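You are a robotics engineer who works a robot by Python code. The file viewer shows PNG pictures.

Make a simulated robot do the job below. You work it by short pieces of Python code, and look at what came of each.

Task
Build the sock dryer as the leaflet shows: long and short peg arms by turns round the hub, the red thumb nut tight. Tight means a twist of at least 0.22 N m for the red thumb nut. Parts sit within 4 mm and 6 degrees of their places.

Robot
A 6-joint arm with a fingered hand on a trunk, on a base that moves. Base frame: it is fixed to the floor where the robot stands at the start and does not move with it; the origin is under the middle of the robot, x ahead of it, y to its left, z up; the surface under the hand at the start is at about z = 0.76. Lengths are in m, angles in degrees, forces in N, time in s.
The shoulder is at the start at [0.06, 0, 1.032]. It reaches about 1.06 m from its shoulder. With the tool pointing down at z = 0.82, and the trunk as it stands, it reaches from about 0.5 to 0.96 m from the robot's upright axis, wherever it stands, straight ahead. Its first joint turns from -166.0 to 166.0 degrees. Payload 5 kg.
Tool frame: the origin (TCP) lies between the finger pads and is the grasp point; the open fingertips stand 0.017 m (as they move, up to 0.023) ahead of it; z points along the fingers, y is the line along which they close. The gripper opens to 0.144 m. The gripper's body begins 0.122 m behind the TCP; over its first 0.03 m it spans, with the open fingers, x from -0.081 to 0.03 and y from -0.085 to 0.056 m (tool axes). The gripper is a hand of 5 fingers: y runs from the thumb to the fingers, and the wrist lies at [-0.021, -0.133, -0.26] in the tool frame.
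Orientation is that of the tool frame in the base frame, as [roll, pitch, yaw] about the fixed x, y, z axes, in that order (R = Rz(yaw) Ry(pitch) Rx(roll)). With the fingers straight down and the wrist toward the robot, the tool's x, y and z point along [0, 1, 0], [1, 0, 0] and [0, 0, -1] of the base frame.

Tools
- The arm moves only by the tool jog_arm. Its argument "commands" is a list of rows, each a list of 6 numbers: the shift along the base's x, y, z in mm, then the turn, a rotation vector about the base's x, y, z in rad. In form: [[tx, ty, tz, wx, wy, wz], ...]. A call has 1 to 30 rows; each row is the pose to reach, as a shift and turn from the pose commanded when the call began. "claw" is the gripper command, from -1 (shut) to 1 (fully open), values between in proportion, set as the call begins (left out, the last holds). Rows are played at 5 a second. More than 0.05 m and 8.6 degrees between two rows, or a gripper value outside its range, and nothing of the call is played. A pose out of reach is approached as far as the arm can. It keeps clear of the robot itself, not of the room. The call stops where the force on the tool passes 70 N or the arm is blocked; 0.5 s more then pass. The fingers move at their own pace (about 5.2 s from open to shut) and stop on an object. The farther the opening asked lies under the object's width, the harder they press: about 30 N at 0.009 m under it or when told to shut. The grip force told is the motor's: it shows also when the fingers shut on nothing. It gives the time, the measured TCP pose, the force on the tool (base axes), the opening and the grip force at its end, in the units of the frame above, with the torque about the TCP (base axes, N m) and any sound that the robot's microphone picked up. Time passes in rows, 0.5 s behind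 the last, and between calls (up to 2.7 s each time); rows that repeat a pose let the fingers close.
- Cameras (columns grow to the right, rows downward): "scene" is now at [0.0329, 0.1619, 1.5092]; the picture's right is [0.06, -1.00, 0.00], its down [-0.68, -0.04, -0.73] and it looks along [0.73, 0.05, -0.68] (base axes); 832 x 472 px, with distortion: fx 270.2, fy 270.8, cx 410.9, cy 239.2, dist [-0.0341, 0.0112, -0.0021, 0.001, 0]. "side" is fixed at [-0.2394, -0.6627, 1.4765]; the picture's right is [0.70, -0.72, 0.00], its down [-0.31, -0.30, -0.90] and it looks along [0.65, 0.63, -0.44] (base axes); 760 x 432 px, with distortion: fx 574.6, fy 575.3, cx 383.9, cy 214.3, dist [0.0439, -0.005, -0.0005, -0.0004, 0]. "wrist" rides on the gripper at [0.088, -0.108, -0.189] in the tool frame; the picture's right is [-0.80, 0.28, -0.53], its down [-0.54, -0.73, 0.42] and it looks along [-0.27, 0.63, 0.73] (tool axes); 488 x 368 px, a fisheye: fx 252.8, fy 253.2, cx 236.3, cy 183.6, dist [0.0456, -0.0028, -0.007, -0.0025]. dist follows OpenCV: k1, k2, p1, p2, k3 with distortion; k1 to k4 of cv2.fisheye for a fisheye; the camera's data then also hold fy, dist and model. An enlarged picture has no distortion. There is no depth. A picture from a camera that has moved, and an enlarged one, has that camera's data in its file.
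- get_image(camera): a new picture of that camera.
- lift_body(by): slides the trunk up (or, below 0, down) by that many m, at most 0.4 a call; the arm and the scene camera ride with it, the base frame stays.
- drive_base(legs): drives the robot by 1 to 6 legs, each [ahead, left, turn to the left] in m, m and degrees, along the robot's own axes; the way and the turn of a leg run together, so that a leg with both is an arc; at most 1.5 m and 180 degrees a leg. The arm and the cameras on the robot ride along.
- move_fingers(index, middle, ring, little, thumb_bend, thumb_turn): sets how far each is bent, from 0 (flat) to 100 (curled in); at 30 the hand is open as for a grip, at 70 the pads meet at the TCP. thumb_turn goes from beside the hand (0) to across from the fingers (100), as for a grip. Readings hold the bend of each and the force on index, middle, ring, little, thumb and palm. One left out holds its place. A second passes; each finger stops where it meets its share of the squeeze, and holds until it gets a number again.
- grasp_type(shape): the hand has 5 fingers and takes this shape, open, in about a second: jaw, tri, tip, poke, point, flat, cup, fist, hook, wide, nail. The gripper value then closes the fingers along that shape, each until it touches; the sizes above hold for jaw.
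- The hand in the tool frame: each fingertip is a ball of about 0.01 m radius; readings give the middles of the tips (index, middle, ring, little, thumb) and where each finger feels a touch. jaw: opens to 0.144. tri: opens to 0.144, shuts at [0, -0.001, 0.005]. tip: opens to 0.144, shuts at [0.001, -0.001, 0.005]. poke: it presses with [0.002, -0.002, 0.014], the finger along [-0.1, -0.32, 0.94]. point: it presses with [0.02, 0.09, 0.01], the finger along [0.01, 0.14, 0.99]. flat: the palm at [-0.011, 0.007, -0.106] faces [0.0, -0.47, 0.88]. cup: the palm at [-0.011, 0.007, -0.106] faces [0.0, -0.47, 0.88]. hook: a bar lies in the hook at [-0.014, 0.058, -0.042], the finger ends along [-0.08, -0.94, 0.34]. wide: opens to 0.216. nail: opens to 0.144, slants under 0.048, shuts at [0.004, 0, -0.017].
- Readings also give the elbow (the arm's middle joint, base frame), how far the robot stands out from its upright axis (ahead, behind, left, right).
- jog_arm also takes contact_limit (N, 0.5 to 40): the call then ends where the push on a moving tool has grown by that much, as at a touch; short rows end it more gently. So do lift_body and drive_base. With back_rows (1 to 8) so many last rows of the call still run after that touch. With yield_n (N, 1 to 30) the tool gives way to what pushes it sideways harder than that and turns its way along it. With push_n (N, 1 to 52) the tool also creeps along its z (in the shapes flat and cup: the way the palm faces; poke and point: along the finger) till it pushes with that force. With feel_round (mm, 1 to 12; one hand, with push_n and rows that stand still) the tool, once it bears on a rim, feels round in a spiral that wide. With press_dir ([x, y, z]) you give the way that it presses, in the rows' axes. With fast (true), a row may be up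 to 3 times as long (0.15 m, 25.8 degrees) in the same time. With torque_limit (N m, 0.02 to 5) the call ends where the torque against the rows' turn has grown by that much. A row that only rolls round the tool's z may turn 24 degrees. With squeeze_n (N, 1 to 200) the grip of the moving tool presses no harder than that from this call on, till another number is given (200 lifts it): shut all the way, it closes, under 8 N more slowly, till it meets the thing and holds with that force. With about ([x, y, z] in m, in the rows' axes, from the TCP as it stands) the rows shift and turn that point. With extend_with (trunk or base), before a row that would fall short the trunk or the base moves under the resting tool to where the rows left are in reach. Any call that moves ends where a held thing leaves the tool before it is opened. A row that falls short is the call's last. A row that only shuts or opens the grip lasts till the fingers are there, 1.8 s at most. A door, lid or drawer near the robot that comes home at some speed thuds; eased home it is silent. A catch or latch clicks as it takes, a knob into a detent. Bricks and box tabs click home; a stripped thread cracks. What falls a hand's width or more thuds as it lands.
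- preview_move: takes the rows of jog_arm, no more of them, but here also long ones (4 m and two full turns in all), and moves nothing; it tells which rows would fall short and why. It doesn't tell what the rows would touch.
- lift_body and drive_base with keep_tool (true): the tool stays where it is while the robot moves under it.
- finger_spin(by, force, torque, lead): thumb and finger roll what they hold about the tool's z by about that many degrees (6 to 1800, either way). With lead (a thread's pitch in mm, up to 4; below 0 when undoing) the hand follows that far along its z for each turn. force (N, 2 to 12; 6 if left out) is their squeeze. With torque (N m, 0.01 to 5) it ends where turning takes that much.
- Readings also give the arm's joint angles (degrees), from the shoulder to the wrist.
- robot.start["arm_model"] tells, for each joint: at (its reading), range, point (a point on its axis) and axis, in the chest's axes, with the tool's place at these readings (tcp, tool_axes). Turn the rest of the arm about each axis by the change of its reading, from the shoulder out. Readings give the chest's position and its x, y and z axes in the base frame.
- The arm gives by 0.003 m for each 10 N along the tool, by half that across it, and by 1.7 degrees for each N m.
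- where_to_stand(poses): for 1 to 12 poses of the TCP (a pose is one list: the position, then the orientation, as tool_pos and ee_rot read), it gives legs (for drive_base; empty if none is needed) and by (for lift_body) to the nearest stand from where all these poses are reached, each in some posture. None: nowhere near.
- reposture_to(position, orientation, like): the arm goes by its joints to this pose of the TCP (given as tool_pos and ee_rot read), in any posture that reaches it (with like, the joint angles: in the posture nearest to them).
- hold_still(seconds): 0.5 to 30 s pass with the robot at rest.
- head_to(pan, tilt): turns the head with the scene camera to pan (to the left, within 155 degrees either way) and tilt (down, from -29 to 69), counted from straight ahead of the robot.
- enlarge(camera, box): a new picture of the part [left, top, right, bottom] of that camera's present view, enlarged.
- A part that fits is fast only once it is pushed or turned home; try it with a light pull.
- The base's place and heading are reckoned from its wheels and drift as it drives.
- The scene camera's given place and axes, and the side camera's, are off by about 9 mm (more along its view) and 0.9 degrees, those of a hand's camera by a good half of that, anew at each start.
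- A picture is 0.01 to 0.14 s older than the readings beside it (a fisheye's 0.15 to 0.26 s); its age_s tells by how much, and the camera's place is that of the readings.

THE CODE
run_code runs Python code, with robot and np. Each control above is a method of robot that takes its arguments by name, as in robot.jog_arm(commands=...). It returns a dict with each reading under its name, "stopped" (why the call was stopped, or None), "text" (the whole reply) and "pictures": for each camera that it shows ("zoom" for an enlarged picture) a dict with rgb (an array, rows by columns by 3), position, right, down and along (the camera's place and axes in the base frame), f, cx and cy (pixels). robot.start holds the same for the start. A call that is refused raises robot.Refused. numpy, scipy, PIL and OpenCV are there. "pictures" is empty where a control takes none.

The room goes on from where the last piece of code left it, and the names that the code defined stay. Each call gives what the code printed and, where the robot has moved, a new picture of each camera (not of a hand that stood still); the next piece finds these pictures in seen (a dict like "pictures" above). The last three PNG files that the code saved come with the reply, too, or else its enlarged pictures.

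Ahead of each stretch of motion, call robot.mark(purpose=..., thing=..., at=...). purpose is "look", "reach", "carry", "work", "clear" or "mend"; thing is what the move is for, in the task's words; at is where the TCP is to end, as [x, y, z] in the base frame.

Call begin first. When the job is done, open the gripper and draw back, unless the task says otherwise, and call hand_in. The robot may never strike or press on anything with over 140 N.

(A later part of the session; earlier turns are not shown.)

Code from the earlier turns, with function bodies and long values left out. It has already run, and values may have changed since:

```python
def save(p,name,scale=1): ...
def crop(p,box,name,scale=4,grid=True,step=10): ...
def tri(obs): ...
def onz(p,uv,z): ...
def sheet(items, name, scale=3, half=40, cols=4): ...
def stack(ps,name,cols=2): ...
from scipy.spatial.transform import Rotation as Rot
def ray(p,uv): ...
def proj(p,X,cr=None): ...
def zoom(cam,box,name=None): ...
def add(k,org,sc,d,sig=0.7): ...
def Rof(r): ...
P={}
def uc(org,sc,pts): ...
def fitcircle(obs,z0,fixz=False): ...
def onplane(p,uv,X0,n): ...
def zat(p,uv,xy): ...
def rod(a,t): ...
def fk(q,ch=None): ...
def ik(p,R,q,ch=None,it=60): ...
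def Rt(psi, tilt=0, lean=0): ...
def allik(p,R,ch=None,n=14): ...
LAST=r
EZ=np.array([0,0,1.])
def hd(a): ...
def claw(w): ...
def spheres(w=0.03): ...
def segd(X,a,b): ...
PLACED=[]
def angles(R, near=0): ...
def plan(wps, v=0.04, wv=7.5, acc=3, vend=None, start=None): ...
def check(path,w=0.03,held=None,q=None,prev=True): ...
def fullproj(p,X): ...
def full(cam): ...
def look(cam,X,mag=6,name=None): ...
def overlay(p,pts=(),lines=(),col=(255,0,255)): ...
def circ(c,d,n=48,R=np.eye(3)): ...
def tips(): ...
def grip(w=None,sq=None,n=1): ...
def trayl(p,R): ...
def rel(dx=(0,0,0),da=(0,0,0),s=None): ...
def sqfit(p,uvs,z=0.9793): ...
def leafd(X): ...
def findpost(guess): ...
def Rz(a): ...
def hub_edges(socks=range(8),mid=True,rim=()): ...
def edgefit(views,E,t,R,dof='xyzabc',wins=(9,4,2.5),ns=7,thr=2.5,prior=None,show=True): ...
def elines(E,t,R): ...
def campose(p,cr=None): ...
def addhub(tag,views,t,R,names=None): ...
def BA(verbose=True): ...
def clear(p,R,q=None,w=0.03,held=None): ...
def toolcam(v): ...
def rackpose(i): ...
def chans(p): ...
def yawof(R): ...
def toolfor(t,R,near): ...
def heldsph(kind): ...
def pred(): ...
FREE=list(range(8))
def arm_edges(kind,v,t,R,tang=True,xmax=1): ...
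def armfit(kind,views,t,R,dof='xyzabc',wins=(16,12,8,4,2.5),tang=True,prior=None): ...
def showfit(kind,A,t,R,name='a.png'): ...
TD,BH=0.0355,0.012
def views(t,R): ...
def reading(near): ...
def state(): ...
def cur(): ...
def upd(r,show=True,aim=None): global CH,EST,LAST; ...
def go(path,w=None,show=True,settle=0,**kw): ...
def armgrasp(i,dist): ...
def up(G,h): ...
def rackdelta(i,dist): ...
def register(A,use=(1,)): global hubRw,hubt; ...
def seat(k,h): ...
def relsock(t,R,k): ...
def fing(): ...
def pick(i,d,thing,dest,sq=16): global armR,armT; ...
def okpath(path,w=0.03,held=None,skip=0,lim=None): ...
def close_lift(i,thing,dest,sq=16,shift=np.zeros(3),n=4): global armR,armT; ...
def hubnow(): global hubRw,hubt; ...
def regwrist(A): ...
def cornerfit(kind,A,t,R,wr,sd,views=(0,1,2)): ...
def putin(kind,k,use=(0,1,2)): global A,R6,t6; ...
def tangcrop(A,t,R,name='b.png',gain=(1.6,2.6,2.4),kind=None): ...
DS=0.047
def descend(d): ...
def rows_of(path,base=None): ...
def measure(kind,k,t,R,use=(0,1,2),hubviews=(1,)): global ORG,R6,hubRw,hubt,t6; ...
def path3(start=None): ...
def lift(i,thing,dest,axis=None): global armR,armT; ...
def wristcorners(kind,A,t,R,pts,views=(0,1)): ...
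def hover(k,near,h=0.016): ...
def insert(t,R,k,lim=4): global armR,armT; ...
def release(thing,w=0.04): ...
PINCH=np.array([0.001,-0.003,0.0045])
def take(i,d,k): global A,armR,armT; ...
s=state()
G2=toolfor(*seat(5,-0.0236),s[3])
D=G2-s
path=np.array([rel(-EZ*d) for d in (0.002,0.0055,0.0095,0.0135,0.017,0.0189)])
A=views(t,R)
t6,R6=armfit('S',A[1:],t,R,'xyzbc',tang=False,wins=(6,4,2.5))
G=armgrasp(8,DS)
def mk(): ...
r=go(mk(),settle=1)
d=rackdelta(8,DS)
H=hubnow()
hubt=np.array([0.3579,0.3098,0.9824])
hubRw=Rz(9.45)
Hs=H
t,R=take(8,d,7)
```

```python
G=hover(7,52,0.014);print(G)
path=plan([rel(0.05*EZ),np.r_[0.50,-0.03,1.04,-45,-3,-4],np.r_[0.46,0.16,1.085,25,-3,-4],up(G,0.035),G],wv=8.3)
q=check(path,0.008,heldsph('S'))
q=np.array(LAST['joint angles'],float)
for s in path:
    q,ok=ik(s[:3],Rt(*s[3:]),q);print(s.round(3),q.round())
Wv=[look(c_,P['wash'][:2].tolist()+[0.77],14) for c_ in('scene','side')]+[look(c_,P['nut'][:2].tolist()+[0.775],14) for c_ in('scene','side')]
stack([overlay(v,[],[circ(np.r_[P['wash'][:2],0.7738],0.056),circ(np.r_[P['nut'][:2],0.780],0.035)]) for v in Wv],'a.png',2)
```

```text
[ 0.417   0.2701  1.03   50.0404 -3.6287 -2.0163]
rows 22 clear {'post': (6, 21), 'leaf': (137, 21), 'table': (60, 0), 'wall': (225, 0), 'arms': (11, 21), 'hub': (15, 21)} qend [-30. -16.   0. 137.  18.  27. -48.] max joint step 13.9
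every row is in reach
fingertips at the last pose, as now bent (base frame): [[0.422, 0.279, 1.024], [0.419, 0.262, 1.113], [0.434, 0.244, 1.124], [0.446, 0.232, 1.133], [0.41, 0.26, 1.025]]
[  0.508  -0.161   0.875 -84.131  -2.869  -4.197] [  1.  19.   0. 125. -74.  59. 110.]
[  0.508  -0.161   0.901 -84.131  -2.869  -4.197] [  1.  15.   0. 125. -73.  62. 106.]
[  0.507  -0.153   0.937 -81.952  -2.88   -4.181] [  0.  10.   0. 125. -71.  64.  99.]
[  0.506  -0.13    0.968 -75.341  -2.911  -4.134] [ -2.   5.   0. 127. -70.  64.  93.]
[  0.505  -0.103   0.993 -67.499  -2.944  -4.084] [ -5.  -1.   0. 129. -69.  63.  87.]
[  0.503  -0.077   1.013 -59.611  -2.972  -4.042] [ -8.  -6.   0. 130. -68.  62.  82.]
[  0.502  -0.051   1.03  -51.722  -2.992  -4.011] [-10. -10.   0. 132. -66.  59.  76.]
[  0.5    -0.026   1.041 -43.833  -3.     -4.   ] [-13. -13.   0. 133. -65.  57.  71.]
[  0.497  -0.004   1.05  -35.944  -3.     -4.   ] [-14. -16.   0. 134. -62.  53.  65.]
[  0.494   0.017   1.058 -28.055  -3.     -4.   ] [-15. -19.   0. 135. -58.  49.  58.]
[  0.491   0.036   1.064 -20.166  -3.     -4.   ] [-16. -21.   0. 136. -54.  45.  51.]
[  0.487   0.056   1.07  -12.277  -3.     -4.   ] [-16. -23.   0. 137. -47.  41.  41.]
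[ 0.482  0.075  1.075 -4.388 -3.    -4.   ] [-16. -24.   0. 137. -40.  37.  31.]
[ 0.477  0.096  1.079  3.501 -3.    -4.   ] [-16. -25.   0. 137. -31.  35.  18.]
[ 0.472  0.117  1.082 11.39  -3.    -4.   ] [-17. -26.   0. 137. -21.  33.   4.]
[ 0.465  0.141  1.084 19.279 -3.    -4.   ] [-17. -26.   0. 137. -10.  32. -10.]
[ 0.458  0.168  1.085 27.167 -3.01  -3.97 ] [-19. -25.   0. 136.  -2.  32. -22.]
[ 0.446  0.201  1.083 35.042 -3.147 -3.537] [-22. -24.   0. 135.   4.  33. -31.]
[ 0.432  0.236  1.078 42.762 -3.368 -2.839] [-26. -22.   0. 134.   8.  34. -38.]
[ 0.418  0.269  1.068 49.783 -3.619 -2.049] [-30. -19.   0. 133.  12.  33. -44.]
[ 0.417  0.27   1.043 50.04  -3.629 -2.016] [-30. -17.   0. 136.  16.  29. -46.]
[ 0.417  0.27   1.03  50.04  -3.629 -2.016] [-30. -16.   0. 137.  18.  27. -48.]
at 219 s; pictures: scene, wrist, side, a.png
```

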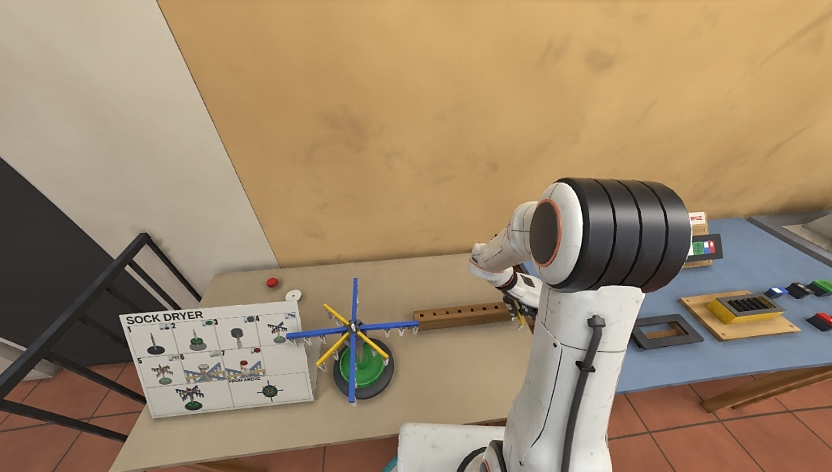

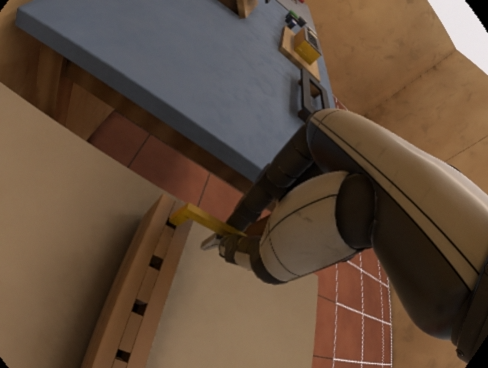

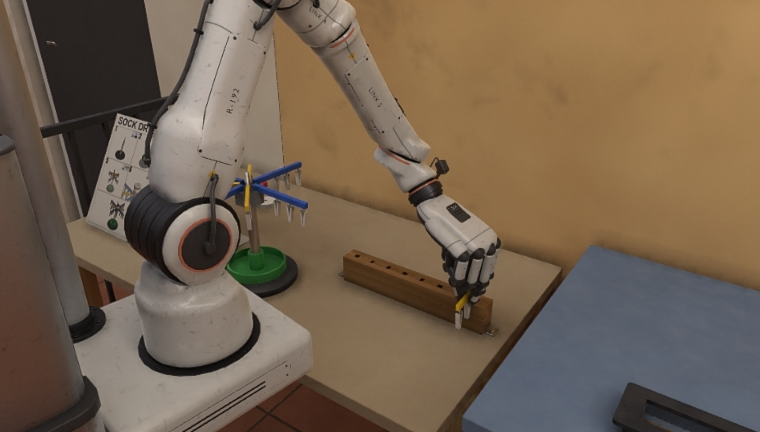

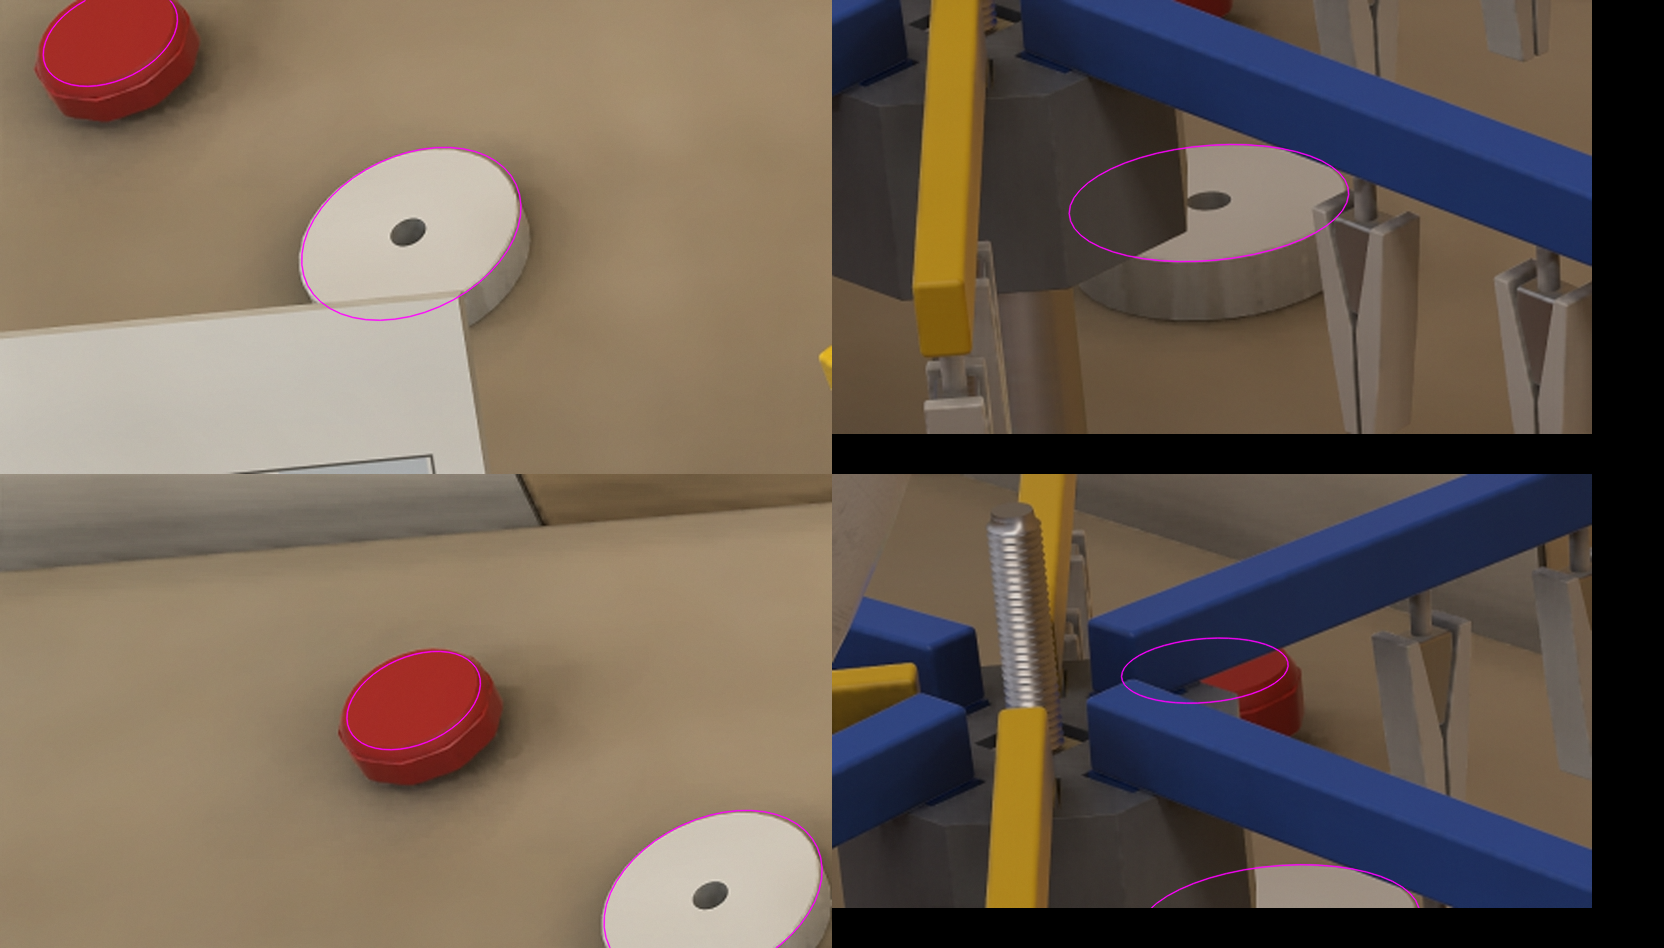

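```python
path=plan([rel(0.05*EZ),np.r_[0.50,-0.03,1.04,-45,-3,-4],np.r_[0.46,0.16,1.085,25,-3,-4],up(G,0.035),G],wv=8.0)
okpath(path,0.008,heldsph('S'),lim=5)
print(robot.preview_move(commands=rows_of(np.array([path[8],path[14],G,up(G,-0.038)])))['text'])
r=go(path);upd(robot.hold_still(seconds=0.7));fing();t,R=pred();A=views(t,R)
measure('S',7,t,R)
```

```text
rows 22 {'post': (6, 21), 'leaf': (137, 21), 'table': (60, 0), 'wall': (225, 0), 'arms': (11, 21), 'hub': (15, 21)} jump 13.8 [-30. -16.   0. 137.  18.  27. -48.] every row is in reach
every row is in reach
fingertips at the last pose, as now bent (base frame): [[0.422, 0.279, 0.986], [0.419, 0.262, 1.075], [0.434, 0.244, 1.086], [0.446, 0.232, 1.095], [0.41, 0.26, 0.987]]
t 223.9 stop None read [ 0.4173  0.2719  1.0298 50.2    -3.6    -1.8   ] F [0.3, -1.6, 0.6] T [0.0, 0.0, 0.0] w 0.0014 ff [13.4, 0.0, 0.0, 0.0, 13.5, 0.1] q [-30.4, -15.9, 0.0, 136.4, 17.7, 27.2, -47.5]
t 224.6 stop None read [ 0.4173  0.2722  1.0298 50.2    -3.5    -1.8   ] F [-0.11, 0.29, -0.17] T [0.0, -0.04, -0.01] w 0.0014 ff [13.5, 0.0, 0.1, 0.0, 13.5, 0.0] q [-30.4, -15.9, 0.0, 136.4, 17.9, 27.2, -47.5]
  tips [0.0031, 0.0089, 0.0059] [-0.0001, -0.013, 0.0047] mid [-0.0123, -0.0035, -0.0828] bend [69.0, 100.0, 100.0, 100.0, 69.0, 100.0] gf 14.3
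 fit n [20] inl 15 med 0.52 t [0.3585 0.3096 0.9824] rpy [0.   0.   9.45]
 fit n [73] inl 69 med 0.43 t [0.3594 0.3083 0.9835] rpy [0.   0.   9.45]
 wrist shift [-0.9  1.3 -1.1]
 fit n [34, 99, 52] inl 128 med 0.44 t [0.3719 0.3014 1.0337] rpy [ -1.45   1.27 -34.91]
 tang end vs socket mm [-0.66  0.28 15.67] rpy [-1.45  1.27  0.64]
at 225 s; pictures: scene, wrist, side, a.png, b.png
```

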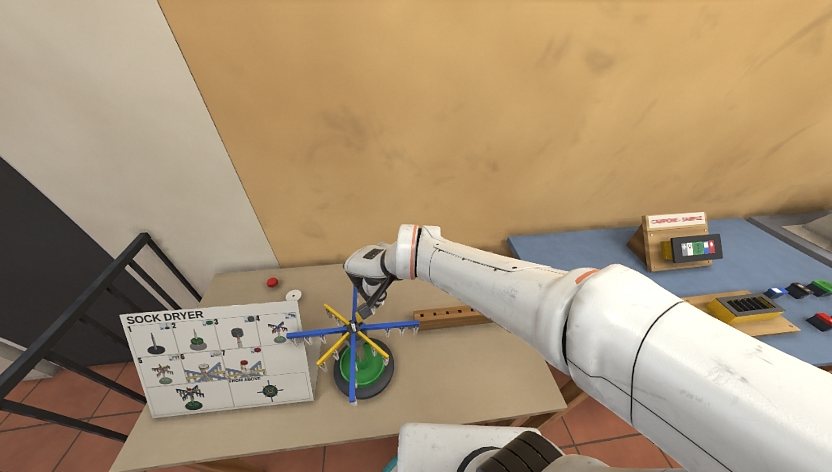

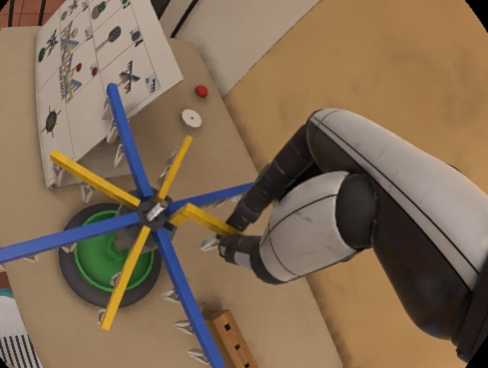

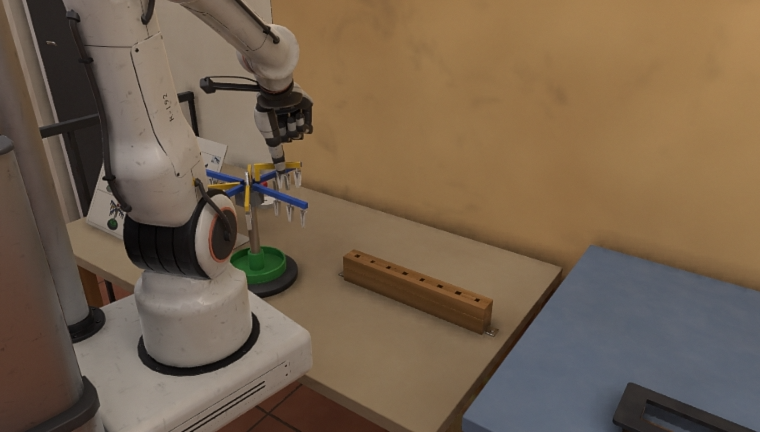

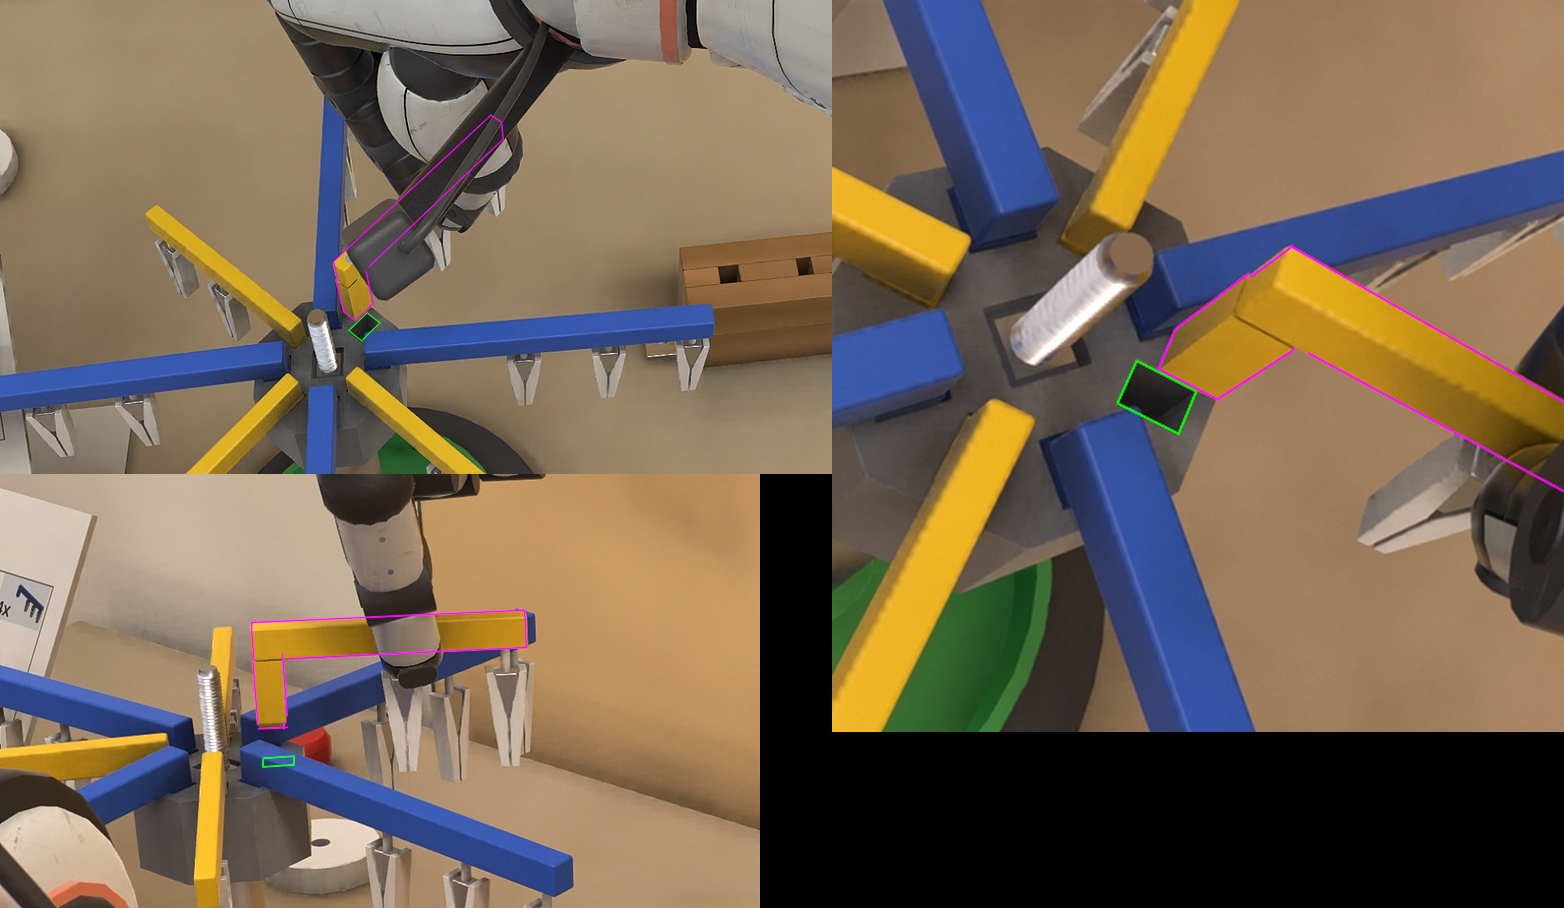

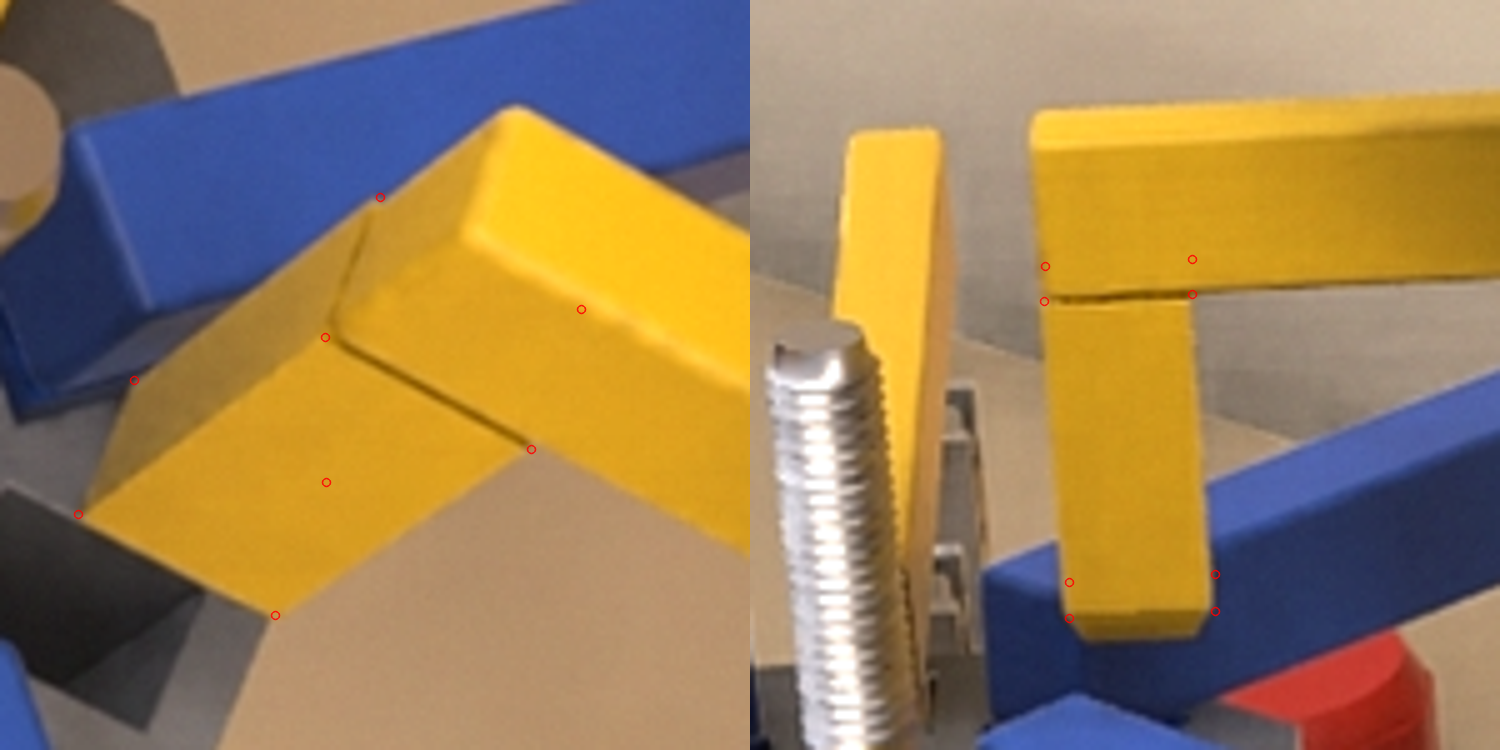

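```python
r=putin('S',7)
print(state(),FREE)
t,R=pred();t6,R6=armfit('S',A[1:2],t,R,'xzb',tang=False,wins=(8,4,2.5));relsock(t6,R6,7)
```

```text
tang end vs socket mm [-0.66  0.28 15.67] rpy [-1.45  1.27  0.64]
t 227.3 stop None read [ 0.4169  0.27    0.9921 49.7    -4.7    -2.9   ] F [0.2, -0.2, 0.2] T [0.04, 0.05, -0.04] w 0.0014 ff [13.9, 0.0, 0.0, 0.0, 13.7, 0.0] q [-30.9, -13.6, 0.0, 141.0, 28.6, 18.1, -54.2]
need at least one array to concatenate
[ 0.4164  0.2699  0.9919 49.4578 -4.7177 -3.2956] []
Traceback (most recent call last):
  File "code101", line 3, in <module>
    t,R=pred();t6,R6=armfit('S',A[1:2],t,R,'xzb',tang=False,wins=(8,4,2.5));relsock(t6,R6,7)
                     ~~~~~~^^^^^^^^^^^^^^^^^^^^^^^^^^^^^^^^^^^^^^^^^^^^^^^^
  File "code45", line 27, in armfit
    t,R=edgefit(views,{i:arm_edges(kind,v,t,R,tang,0.033 if v['cam']=='wrist' else 1) for i,v in enumerate(views)},t,R,dof,wins=(w,),thr=4,prior=prior,show=n==len(wins)-1)
        ~~~~~~~^^^^^^^^^^^^^^^^^^^^^^^^^^^^^^^^^^^^^^^^^^^^^^^^^^^^^^^^^^^^^^^^^^^^^^^^^^^^^^^^^^^^^^^^^^^^^^^^^^^^^^^^^^^^^^^^^^^^^^^^^^^^^^^^^^^^^^^^^^^^^^^^^^^^^^^^^^^^
  File "code31", line 48, in edgefit
    s=least_squares(res,np.zeros(len(idx)),x_scale=0.001,loss='cauchy' if win<6 else 'soft_l1',f_scale=0.7);t,R=app(s.x)
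  File "code31", line 47, in res
    return np.concatenate(r)
           ~~~~~~~~~~~~~~^^^
ValueError: need at least one array to concatenate
at 227 s; pictures: scene, wrist, side, a.png
```

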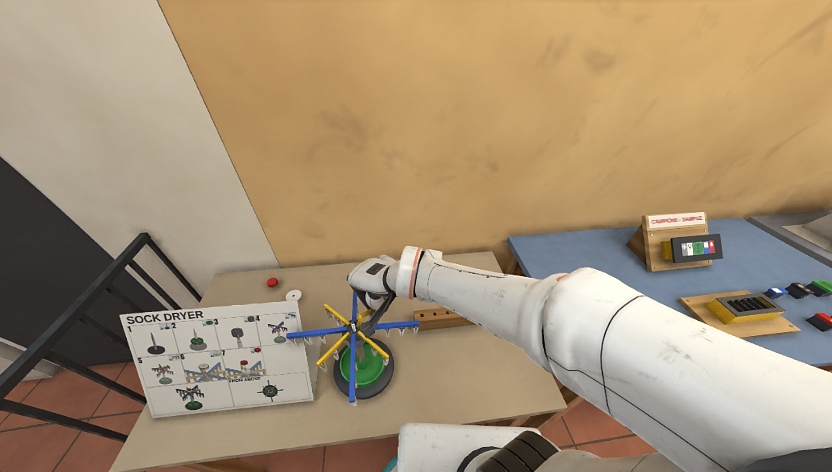

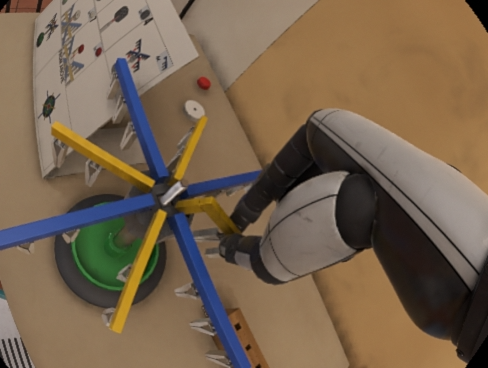

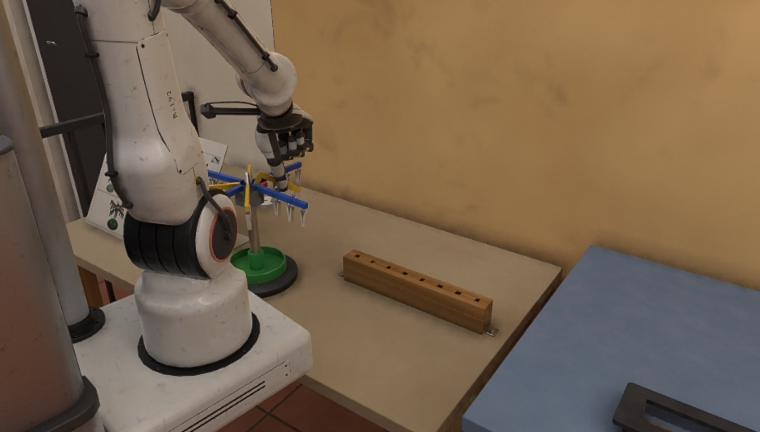

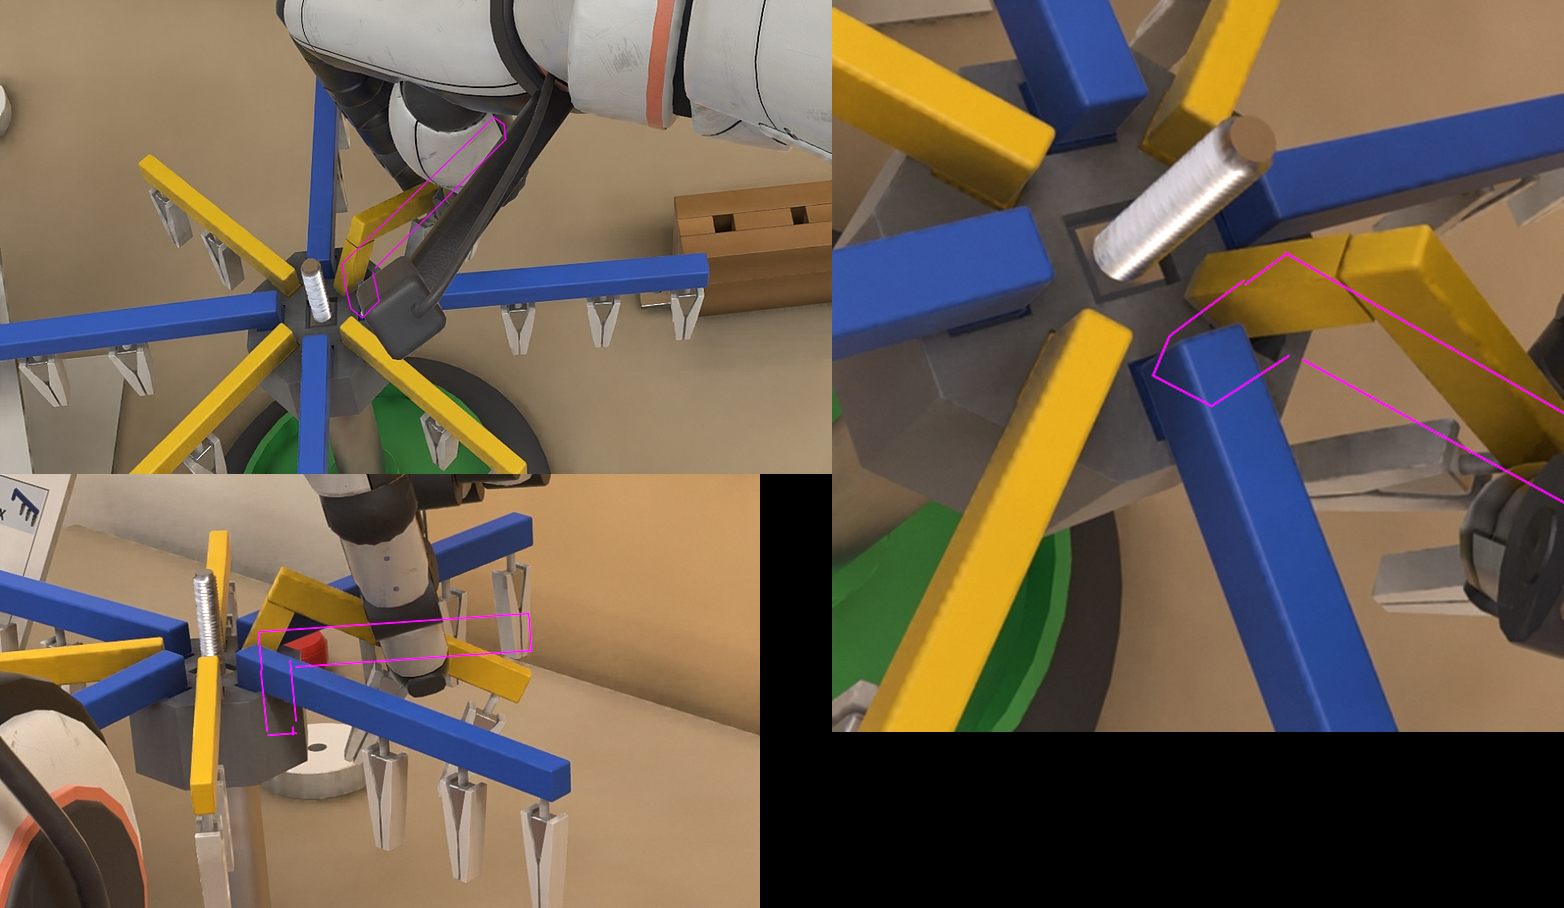

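```python
FREE=[7]
t,R=pred();g=np.array([0.052,0,-0.0057]);c=t+R@g
ax=cur()[1][:,1]
best=None
R1=Rot.from_rotvec(R[:,1]*np.radians(27)).as_matrix()@R;t1=c-R1@g
print(t1,R1[:,0])
A=views(t,R)
t2,R2=armfit('S',A[1:2],t1,R1,'xzb',tang=False,wins=(14,8,4,2.5))
t2,R2=armfit('S',A,t2,R2,wins=(14,8,4,2.5))
relsock(t2,R2,7)
showfit('S',A,t2,R2)
p,Rc=cur();print('pinch in arm',R2.T@(p+Rc@PINCH-t2))
```

```text
[0.3781 0.2958 1.0174] [ 0.7248 -0.5179 -0.4543]
 fit n [62] inl 53 med 0.46 t [0.381  0.2958 1.0174] rpy [ -1.34  28.43 -36.08]
 fit n [60, 71, 22] inl 125 med 0.53 t [0.3799 0.2944 1.0184] rpy [ -1.88  27.98 -37.66]
 tang end vs socket mm [-6.59 -0.6   2.31] rpy [-1.88 27.98 -2.11]
pinch in arm [ 0.0527  0.0004 -0.0074]
at 227 s; pictures: a.png
```

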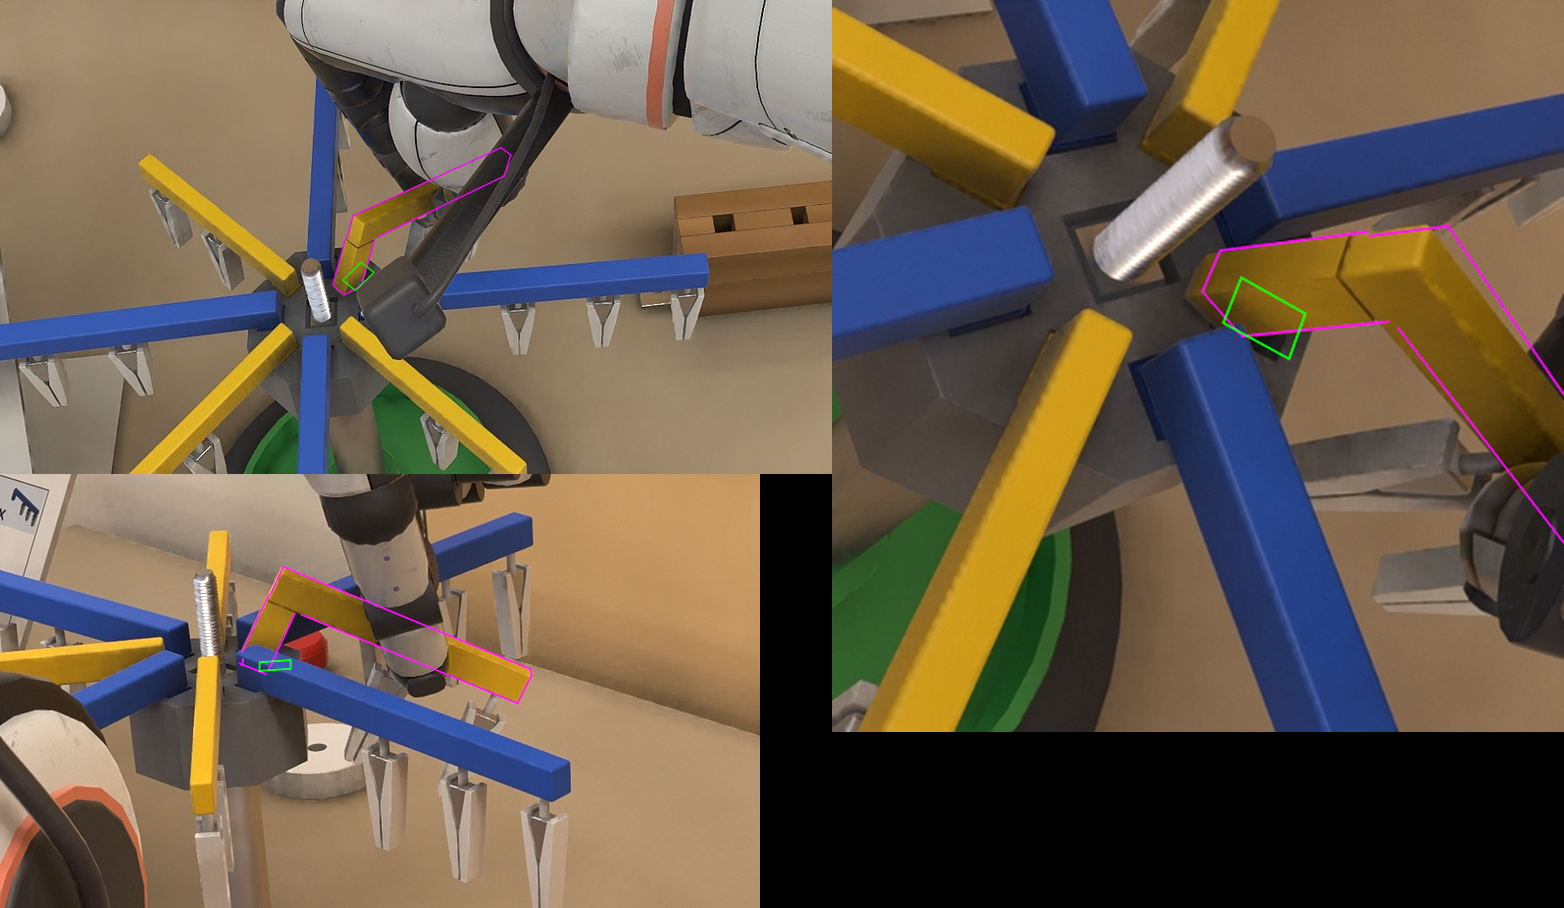

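```python
t2,R2=armfit('S',A[:2],t2,R2,wins=(4,2.5))
p,Rc=cur();armT=Rc.T@(t2-p);armR=Rc.T@R2
G=toolfor(*seat(7,0.009),50);print(G)
s=state()
# interpolate about the tang's end so that it only rises and shifts over the socket
e0=t2+R2@[0.005,0,-TD];ts,Rs=seat(7,0.009);e1=ts+Rs@[0.005,0,-TD];eT=Rc.T@(e0-p)
fs=[0.04,0.18,0.4,0.63,0.83,0.95,1];zs=[0.5,1.0,1.3,1.3,1.15,1.05,1]
path=[]
for f,zf in zip(fs,zs):
    a=s[3:]+(G[3:]-s[3:])*f;e=e0+(e1-e0)*[f,f,zf];path.append(np.r_[e-Rt(*a)@eT,a])
path=np.array(path)
full_=np.vstack([path,up(G,-0.015),up(G,-0.033)])
check(full_,0.008)
q=np.array(LAST['joint angles'],float)
for s_ in full_:
    q,ok=ik(s_[:3],Rt(*s_[3:]),q);print(s_.round(3),q.round(),{k:round(v*1000) for k,v in clear(s_[:3],Rt(*s_[3:]),q,0.04).items()})
```

```text
fit n [61, 70] inl 118 med 0.39 t [0.3798 0.294  1.0185] rpy [ -0.27  28.24 -36.89]
[  0.4143   0.273    1.0242  49.9418 -32.8709  -5.6719]
ik fail 8 [-54. -13.   0. 147. -98.  31.  62.]
rows 9 clear {'post': (30, 8), 'leaf': (85, 8), 'table': (214, 8), 'wall': (288, 0), 'arms': (7, 8), 'hub': (24, 8)} qend [-54. -13.   0. 147. -98.  31.  62.] max joint step 35.0
every row is in reach
fingertips at the last pose, as now bent (base frame): [[0.421, 0.279, 0.985], [0.381, 0.286, 1.066], [0.388, 0.273, 1.087], [0.396, 0.264, 1.103], [0.409, 0.26, 0.987]]
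[ 0.416  0.27   0.996 49.477 -5.844 -3.391] [-32. -14.   0. 141.  24.  17. -49.] {'post': 48, 'leaf': 122, 'table': 218, 'wall': 288, 'arms': 11, 'hub': 32}
[ 0.417  0.27   1.003 49.545 -9.785 -3.723] [-35. -16.   0. 142.   7.  15. -31.] {'post': 48, 'leaf': 121, 'table': 225, 'wall': 293, 'arms': 14, 'hub': 34}
[  0.417   0.27    1.011  49.651 -15.979  -4.246] [-40. -18.   0. 143. -28.  15.   2.] {'post': 47, 'leaf': 117, 'table': 232, 'wall': 302, 'arms': 18, 'hub': 38}
[  0.416   0.271   1.017  49.763 -22.454  -4.793] [-45. -18.   0. 144. -59.  19.  29.] {'post': 46, 'leaf': 111, 'table': 238, 'wall': 312, 'arms': 22, 'hub': 41}
[  0.415   0.272   1.021  49.86  -28.085  -5.268] [-50. -18.   0. 144. -76.  25.  42.] {'post': 44, 'leaf': 106, 'table': 242, 'wall': 321, 'arms': 24, 'hub': 43}
[  0.415   0.273   1.023  49.918 -31.463  -5.553] [-53. -18.   0. 145. -83.  30.  46.] {'post': 43, 'leaf': 103, 'table': 245, 'wall': 327, 'arms': 26, 'hub': 44}
[  0.414   0.273   1.024  49.942 -32.871  -5.672] [-54. -18.   0. 145. -86.  31.  47.] {'post': 43, 'leaf': 101, 'table': 245, 'wall': 329, 'arms': 26, 'hub': 44}
[  0.414   0.273   1.009  49.942 -32.871  -5.672] [-54. -16.   0. 146. -91.  31.  54.] {'post': 38, 'leaf': 93, 'table': 230, 'wall': 329, 'arms': 16, 'hub': 35}
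[  0.414   0.273   0.991  49.942 -32.871  -5.672] [-54. -13.   0. 147. -98.  31.  62.] {'post': 35, 'leaf': 85, 'table': 212, 'wall': 329, 'arms': 1, 'hub': 27}
at 227 s; pictures: scene, wrist, side
```

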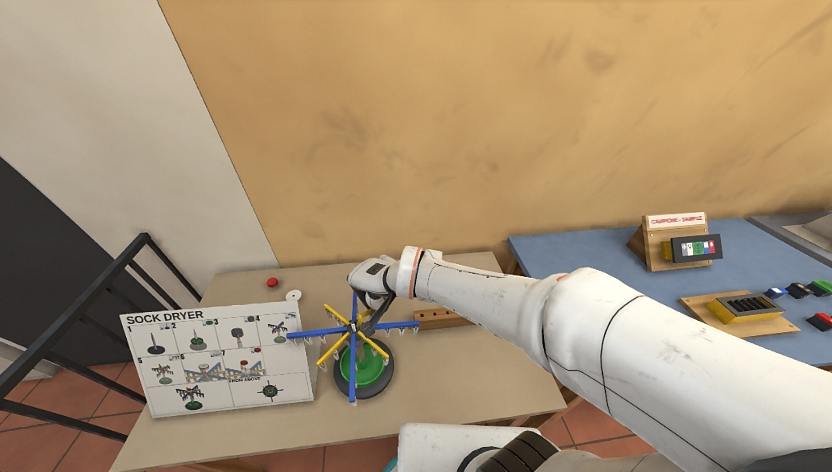

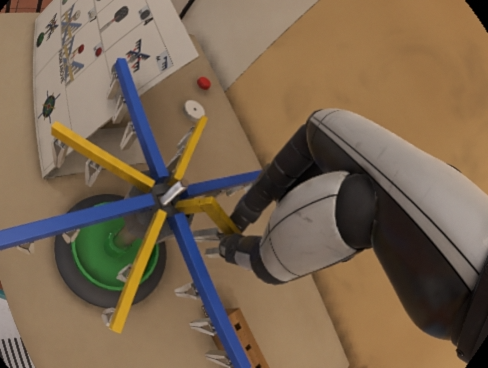

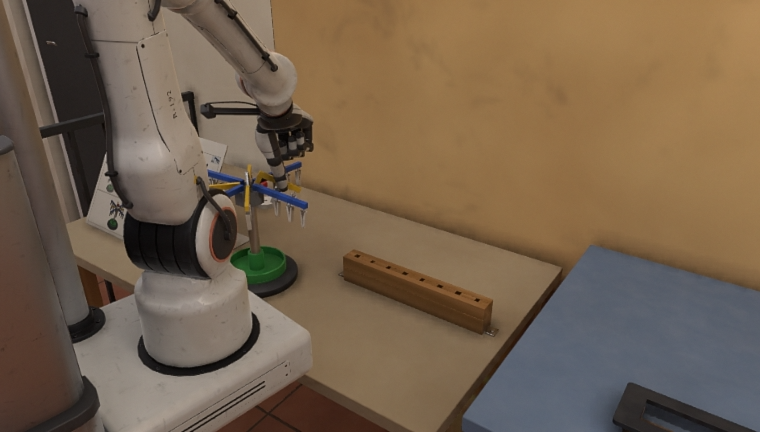

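```python
am=robot.start['arm_model'];print(am if not isinstance(am,dict) else {k:v for k,v in am.items()})
for dz in (0,-0.015,-0.025,-0.033):
    s_=up(G,dz);print(dz,ik(s_[:3],Rt(*s_[3:]),np.array([-54,-16,0,146,-91,31,54.])))
print(robot.preview_move(commands=rows_of(np.vstack([path,up(G,-0.033),up(G,-0.05),up(G,-0.07),up(G,-0.1)])))['text'])
```

```text
{'at': [16.74, -12.17, 0.0, 126.43, 10.09, 36.42, -39.6], 'range': [[-164.0, 164.0], [-84.0, 118.0], [0.0, 0.0], [2.0, 147.0], [-164.0, 164.0], [-164.0, 164.0], [-172.0, 172.0]], 'point': [[0.0596, -0.0002, -0.1714], [0.0595, -0.0002, 0.0003], [0.0381, 0.0062, 0.104], [0.0246, 0.0102, 0.3543], [0.1546, -0.0289, 0.3361], [0.3983, -0.1022, 0.2216], [0.4404, -0.1022, 0.1657]], 'axis': [[0.0004, 0.0002, -1.0], [0.288, 0.9576, 0.0003], [0.0, 0.0, 0.0], [0.288, 0.9576, 0.0003], [0.8733, -0.2625, -0.4105], [0.7419, 0.6671, -0.0667], [0.6022, 0.0002, -0.7983]], 'slides': [False, False, False, False, False, False, False], 'tcp': [0.5317, -0.0808, -0.0386], 'tool_axes': [[0.0001, 1.0, 0.0003], [1.0, -0.0001, 0.0005], [0.0005, 0.0003, -1.0]]}
0 (array([-53.9758, -17.6755,   0.    , 145.0345, -85.6028,  31.4533,  47.4789]), True)
-0.015 (array([-53.9755, -15.8406,   0.    , 146.0385, -90.9743,  30.897 ,  53.8131]), True)
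-0.025 (array([-53.9743, -14.5226,   0.    , 146.6459, -94.7523,  30.7003,  58.1471]), True)
-0.033 (array([-53.9744, -13.4133,   0.    , 147.    , -97.8783,  30.6534,  61.6652]), False)
would fall short: row 9, 10, 11 (row 9: joint 3 at its end (1 is at the shoulder); short by 0.018 m and 0.0 degrees; the last pose is in reach with the trunk moved by -0.1 m; with extend_with the robot looks for a place from which the rows are in reach)
fingertips at the last pose, as now bent (base frame): [[0.421, 0.279, 0.918], [0.381, 0.286, 0.999], [0.388, 0.273, 1.02], [0.396, 0.264, 1.036], [0.409, 0.26, 0.92]]
at 227 s; pictures: scene, wrist, side
```

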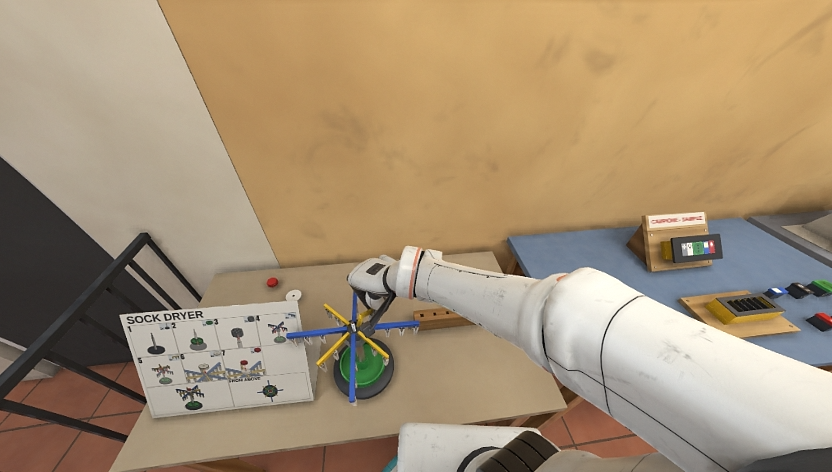

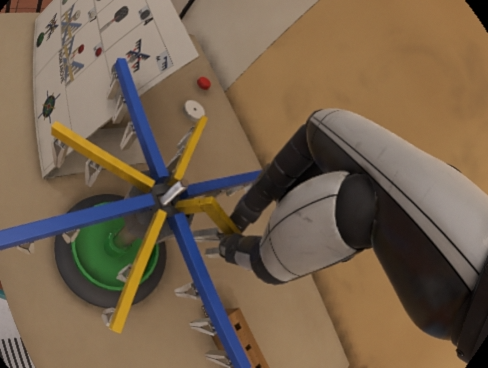

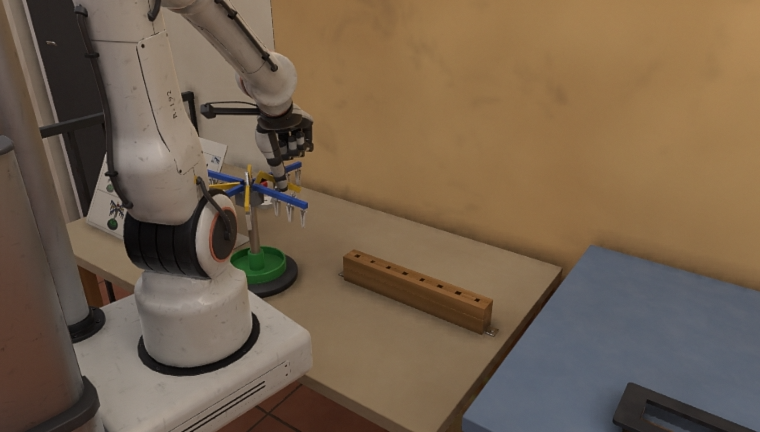

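```python
G=toolfor(*seat(7,0.008),50)
ts,Rs=seat(7,0.008);e1=ts+Rs@[0.005,0,-TD]
fs=[0.01,0.07,0.16,0.26,0.37,0.49,0.62,0.76,0.88,0.96,1];zs=[0.5,1.1,1.5,1.7,1.7,1.7,1.6,1.4,1.2,1.07,1]
path=[]
for f,zf in zip(fs,zs):
    a=s[3:]+(G[3:]-s[3:])*f;e=e0+(e1-e0)*[f,f,zf];path.append(np.r_[e-Rt(*a)@eT,a])
path=np.array(path)
okpath(path,0.008)
robot.mark(purpose='mend',thing='short peg arm',at=up(G,-0.0316)[:3].round(4).tolist())
r=go(path);upd(robot.hold_still(seconds=0.7));fing();t,R=pred();A=views(t,R)
measure('S',7,t,R)
```

```text
rows 11 {'post': (38, 10), 'leaf': (101, 10), 'table': (217, 0), 'wall': (287, 0), 'arms': (17, 0), 'hub': (28, 0)} jump 18.2 [-54. -18.   0. 145. -86.  31.  48.] every row is in reach
t 230.0 stop None read [  0.4137   0.2723   1.0238  50.1    -33.1     -5.8   ] F [-0.5, -0.7, -0.2] T [0.02, -0.01, 0.04] w 0.0027 ff [13.2, 0.0, 0.0, 0.0, 13.1, 0.0] q [-53.9, -18.0, 0.0, 145.5, -86.4, 31.3, 48.0]
t 230.7 stop None read [  0.4136   0.2724   1.0233  50.1    -32.9     -5.6   ] F [-0.1, 0.18, 0.11] T [-0.01, 0.01, 0.02] w 0.0027 ff [13.2, 0.0, 0.1, 0.1, 13.2, 0.1] q [-54.0, -17.9, 0.0, 145.4, -86.0, 31.4, 47.8]
  tips [0.0023, 0.008, 0.0061] [-0.0003, -0.0143, 0.0035] mid [-0.0123, -0.0035, -0.0828] bend [70.0, 100.0, 100.0, 100.0, 68.0, 100.0] gf 14.3
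 fit n [22] inl 19 med 0.51 t [0.3585 0.31   0.9824] rpy [0.   0.   9.45]
 fit n [49] inl 30 med 0.73 t [0.3574 0.3105 0.9832] rpy [0.   0.   9.45]
 wrist shift [ 1.2 -0.4 -0.8]
 fit n [13, 70, 43] inl 99 med 0.49 t [0.3706 0.3012 1.0196] rpy [ -1.99  -6.61 -35.26]
 tang end vs socket mm [ 3.49 -1.4   2.5 ] rpy [-1.99 -6.61  0.29]
at 231 s; pictures: scene, wrist, side, a.png, b.png
```

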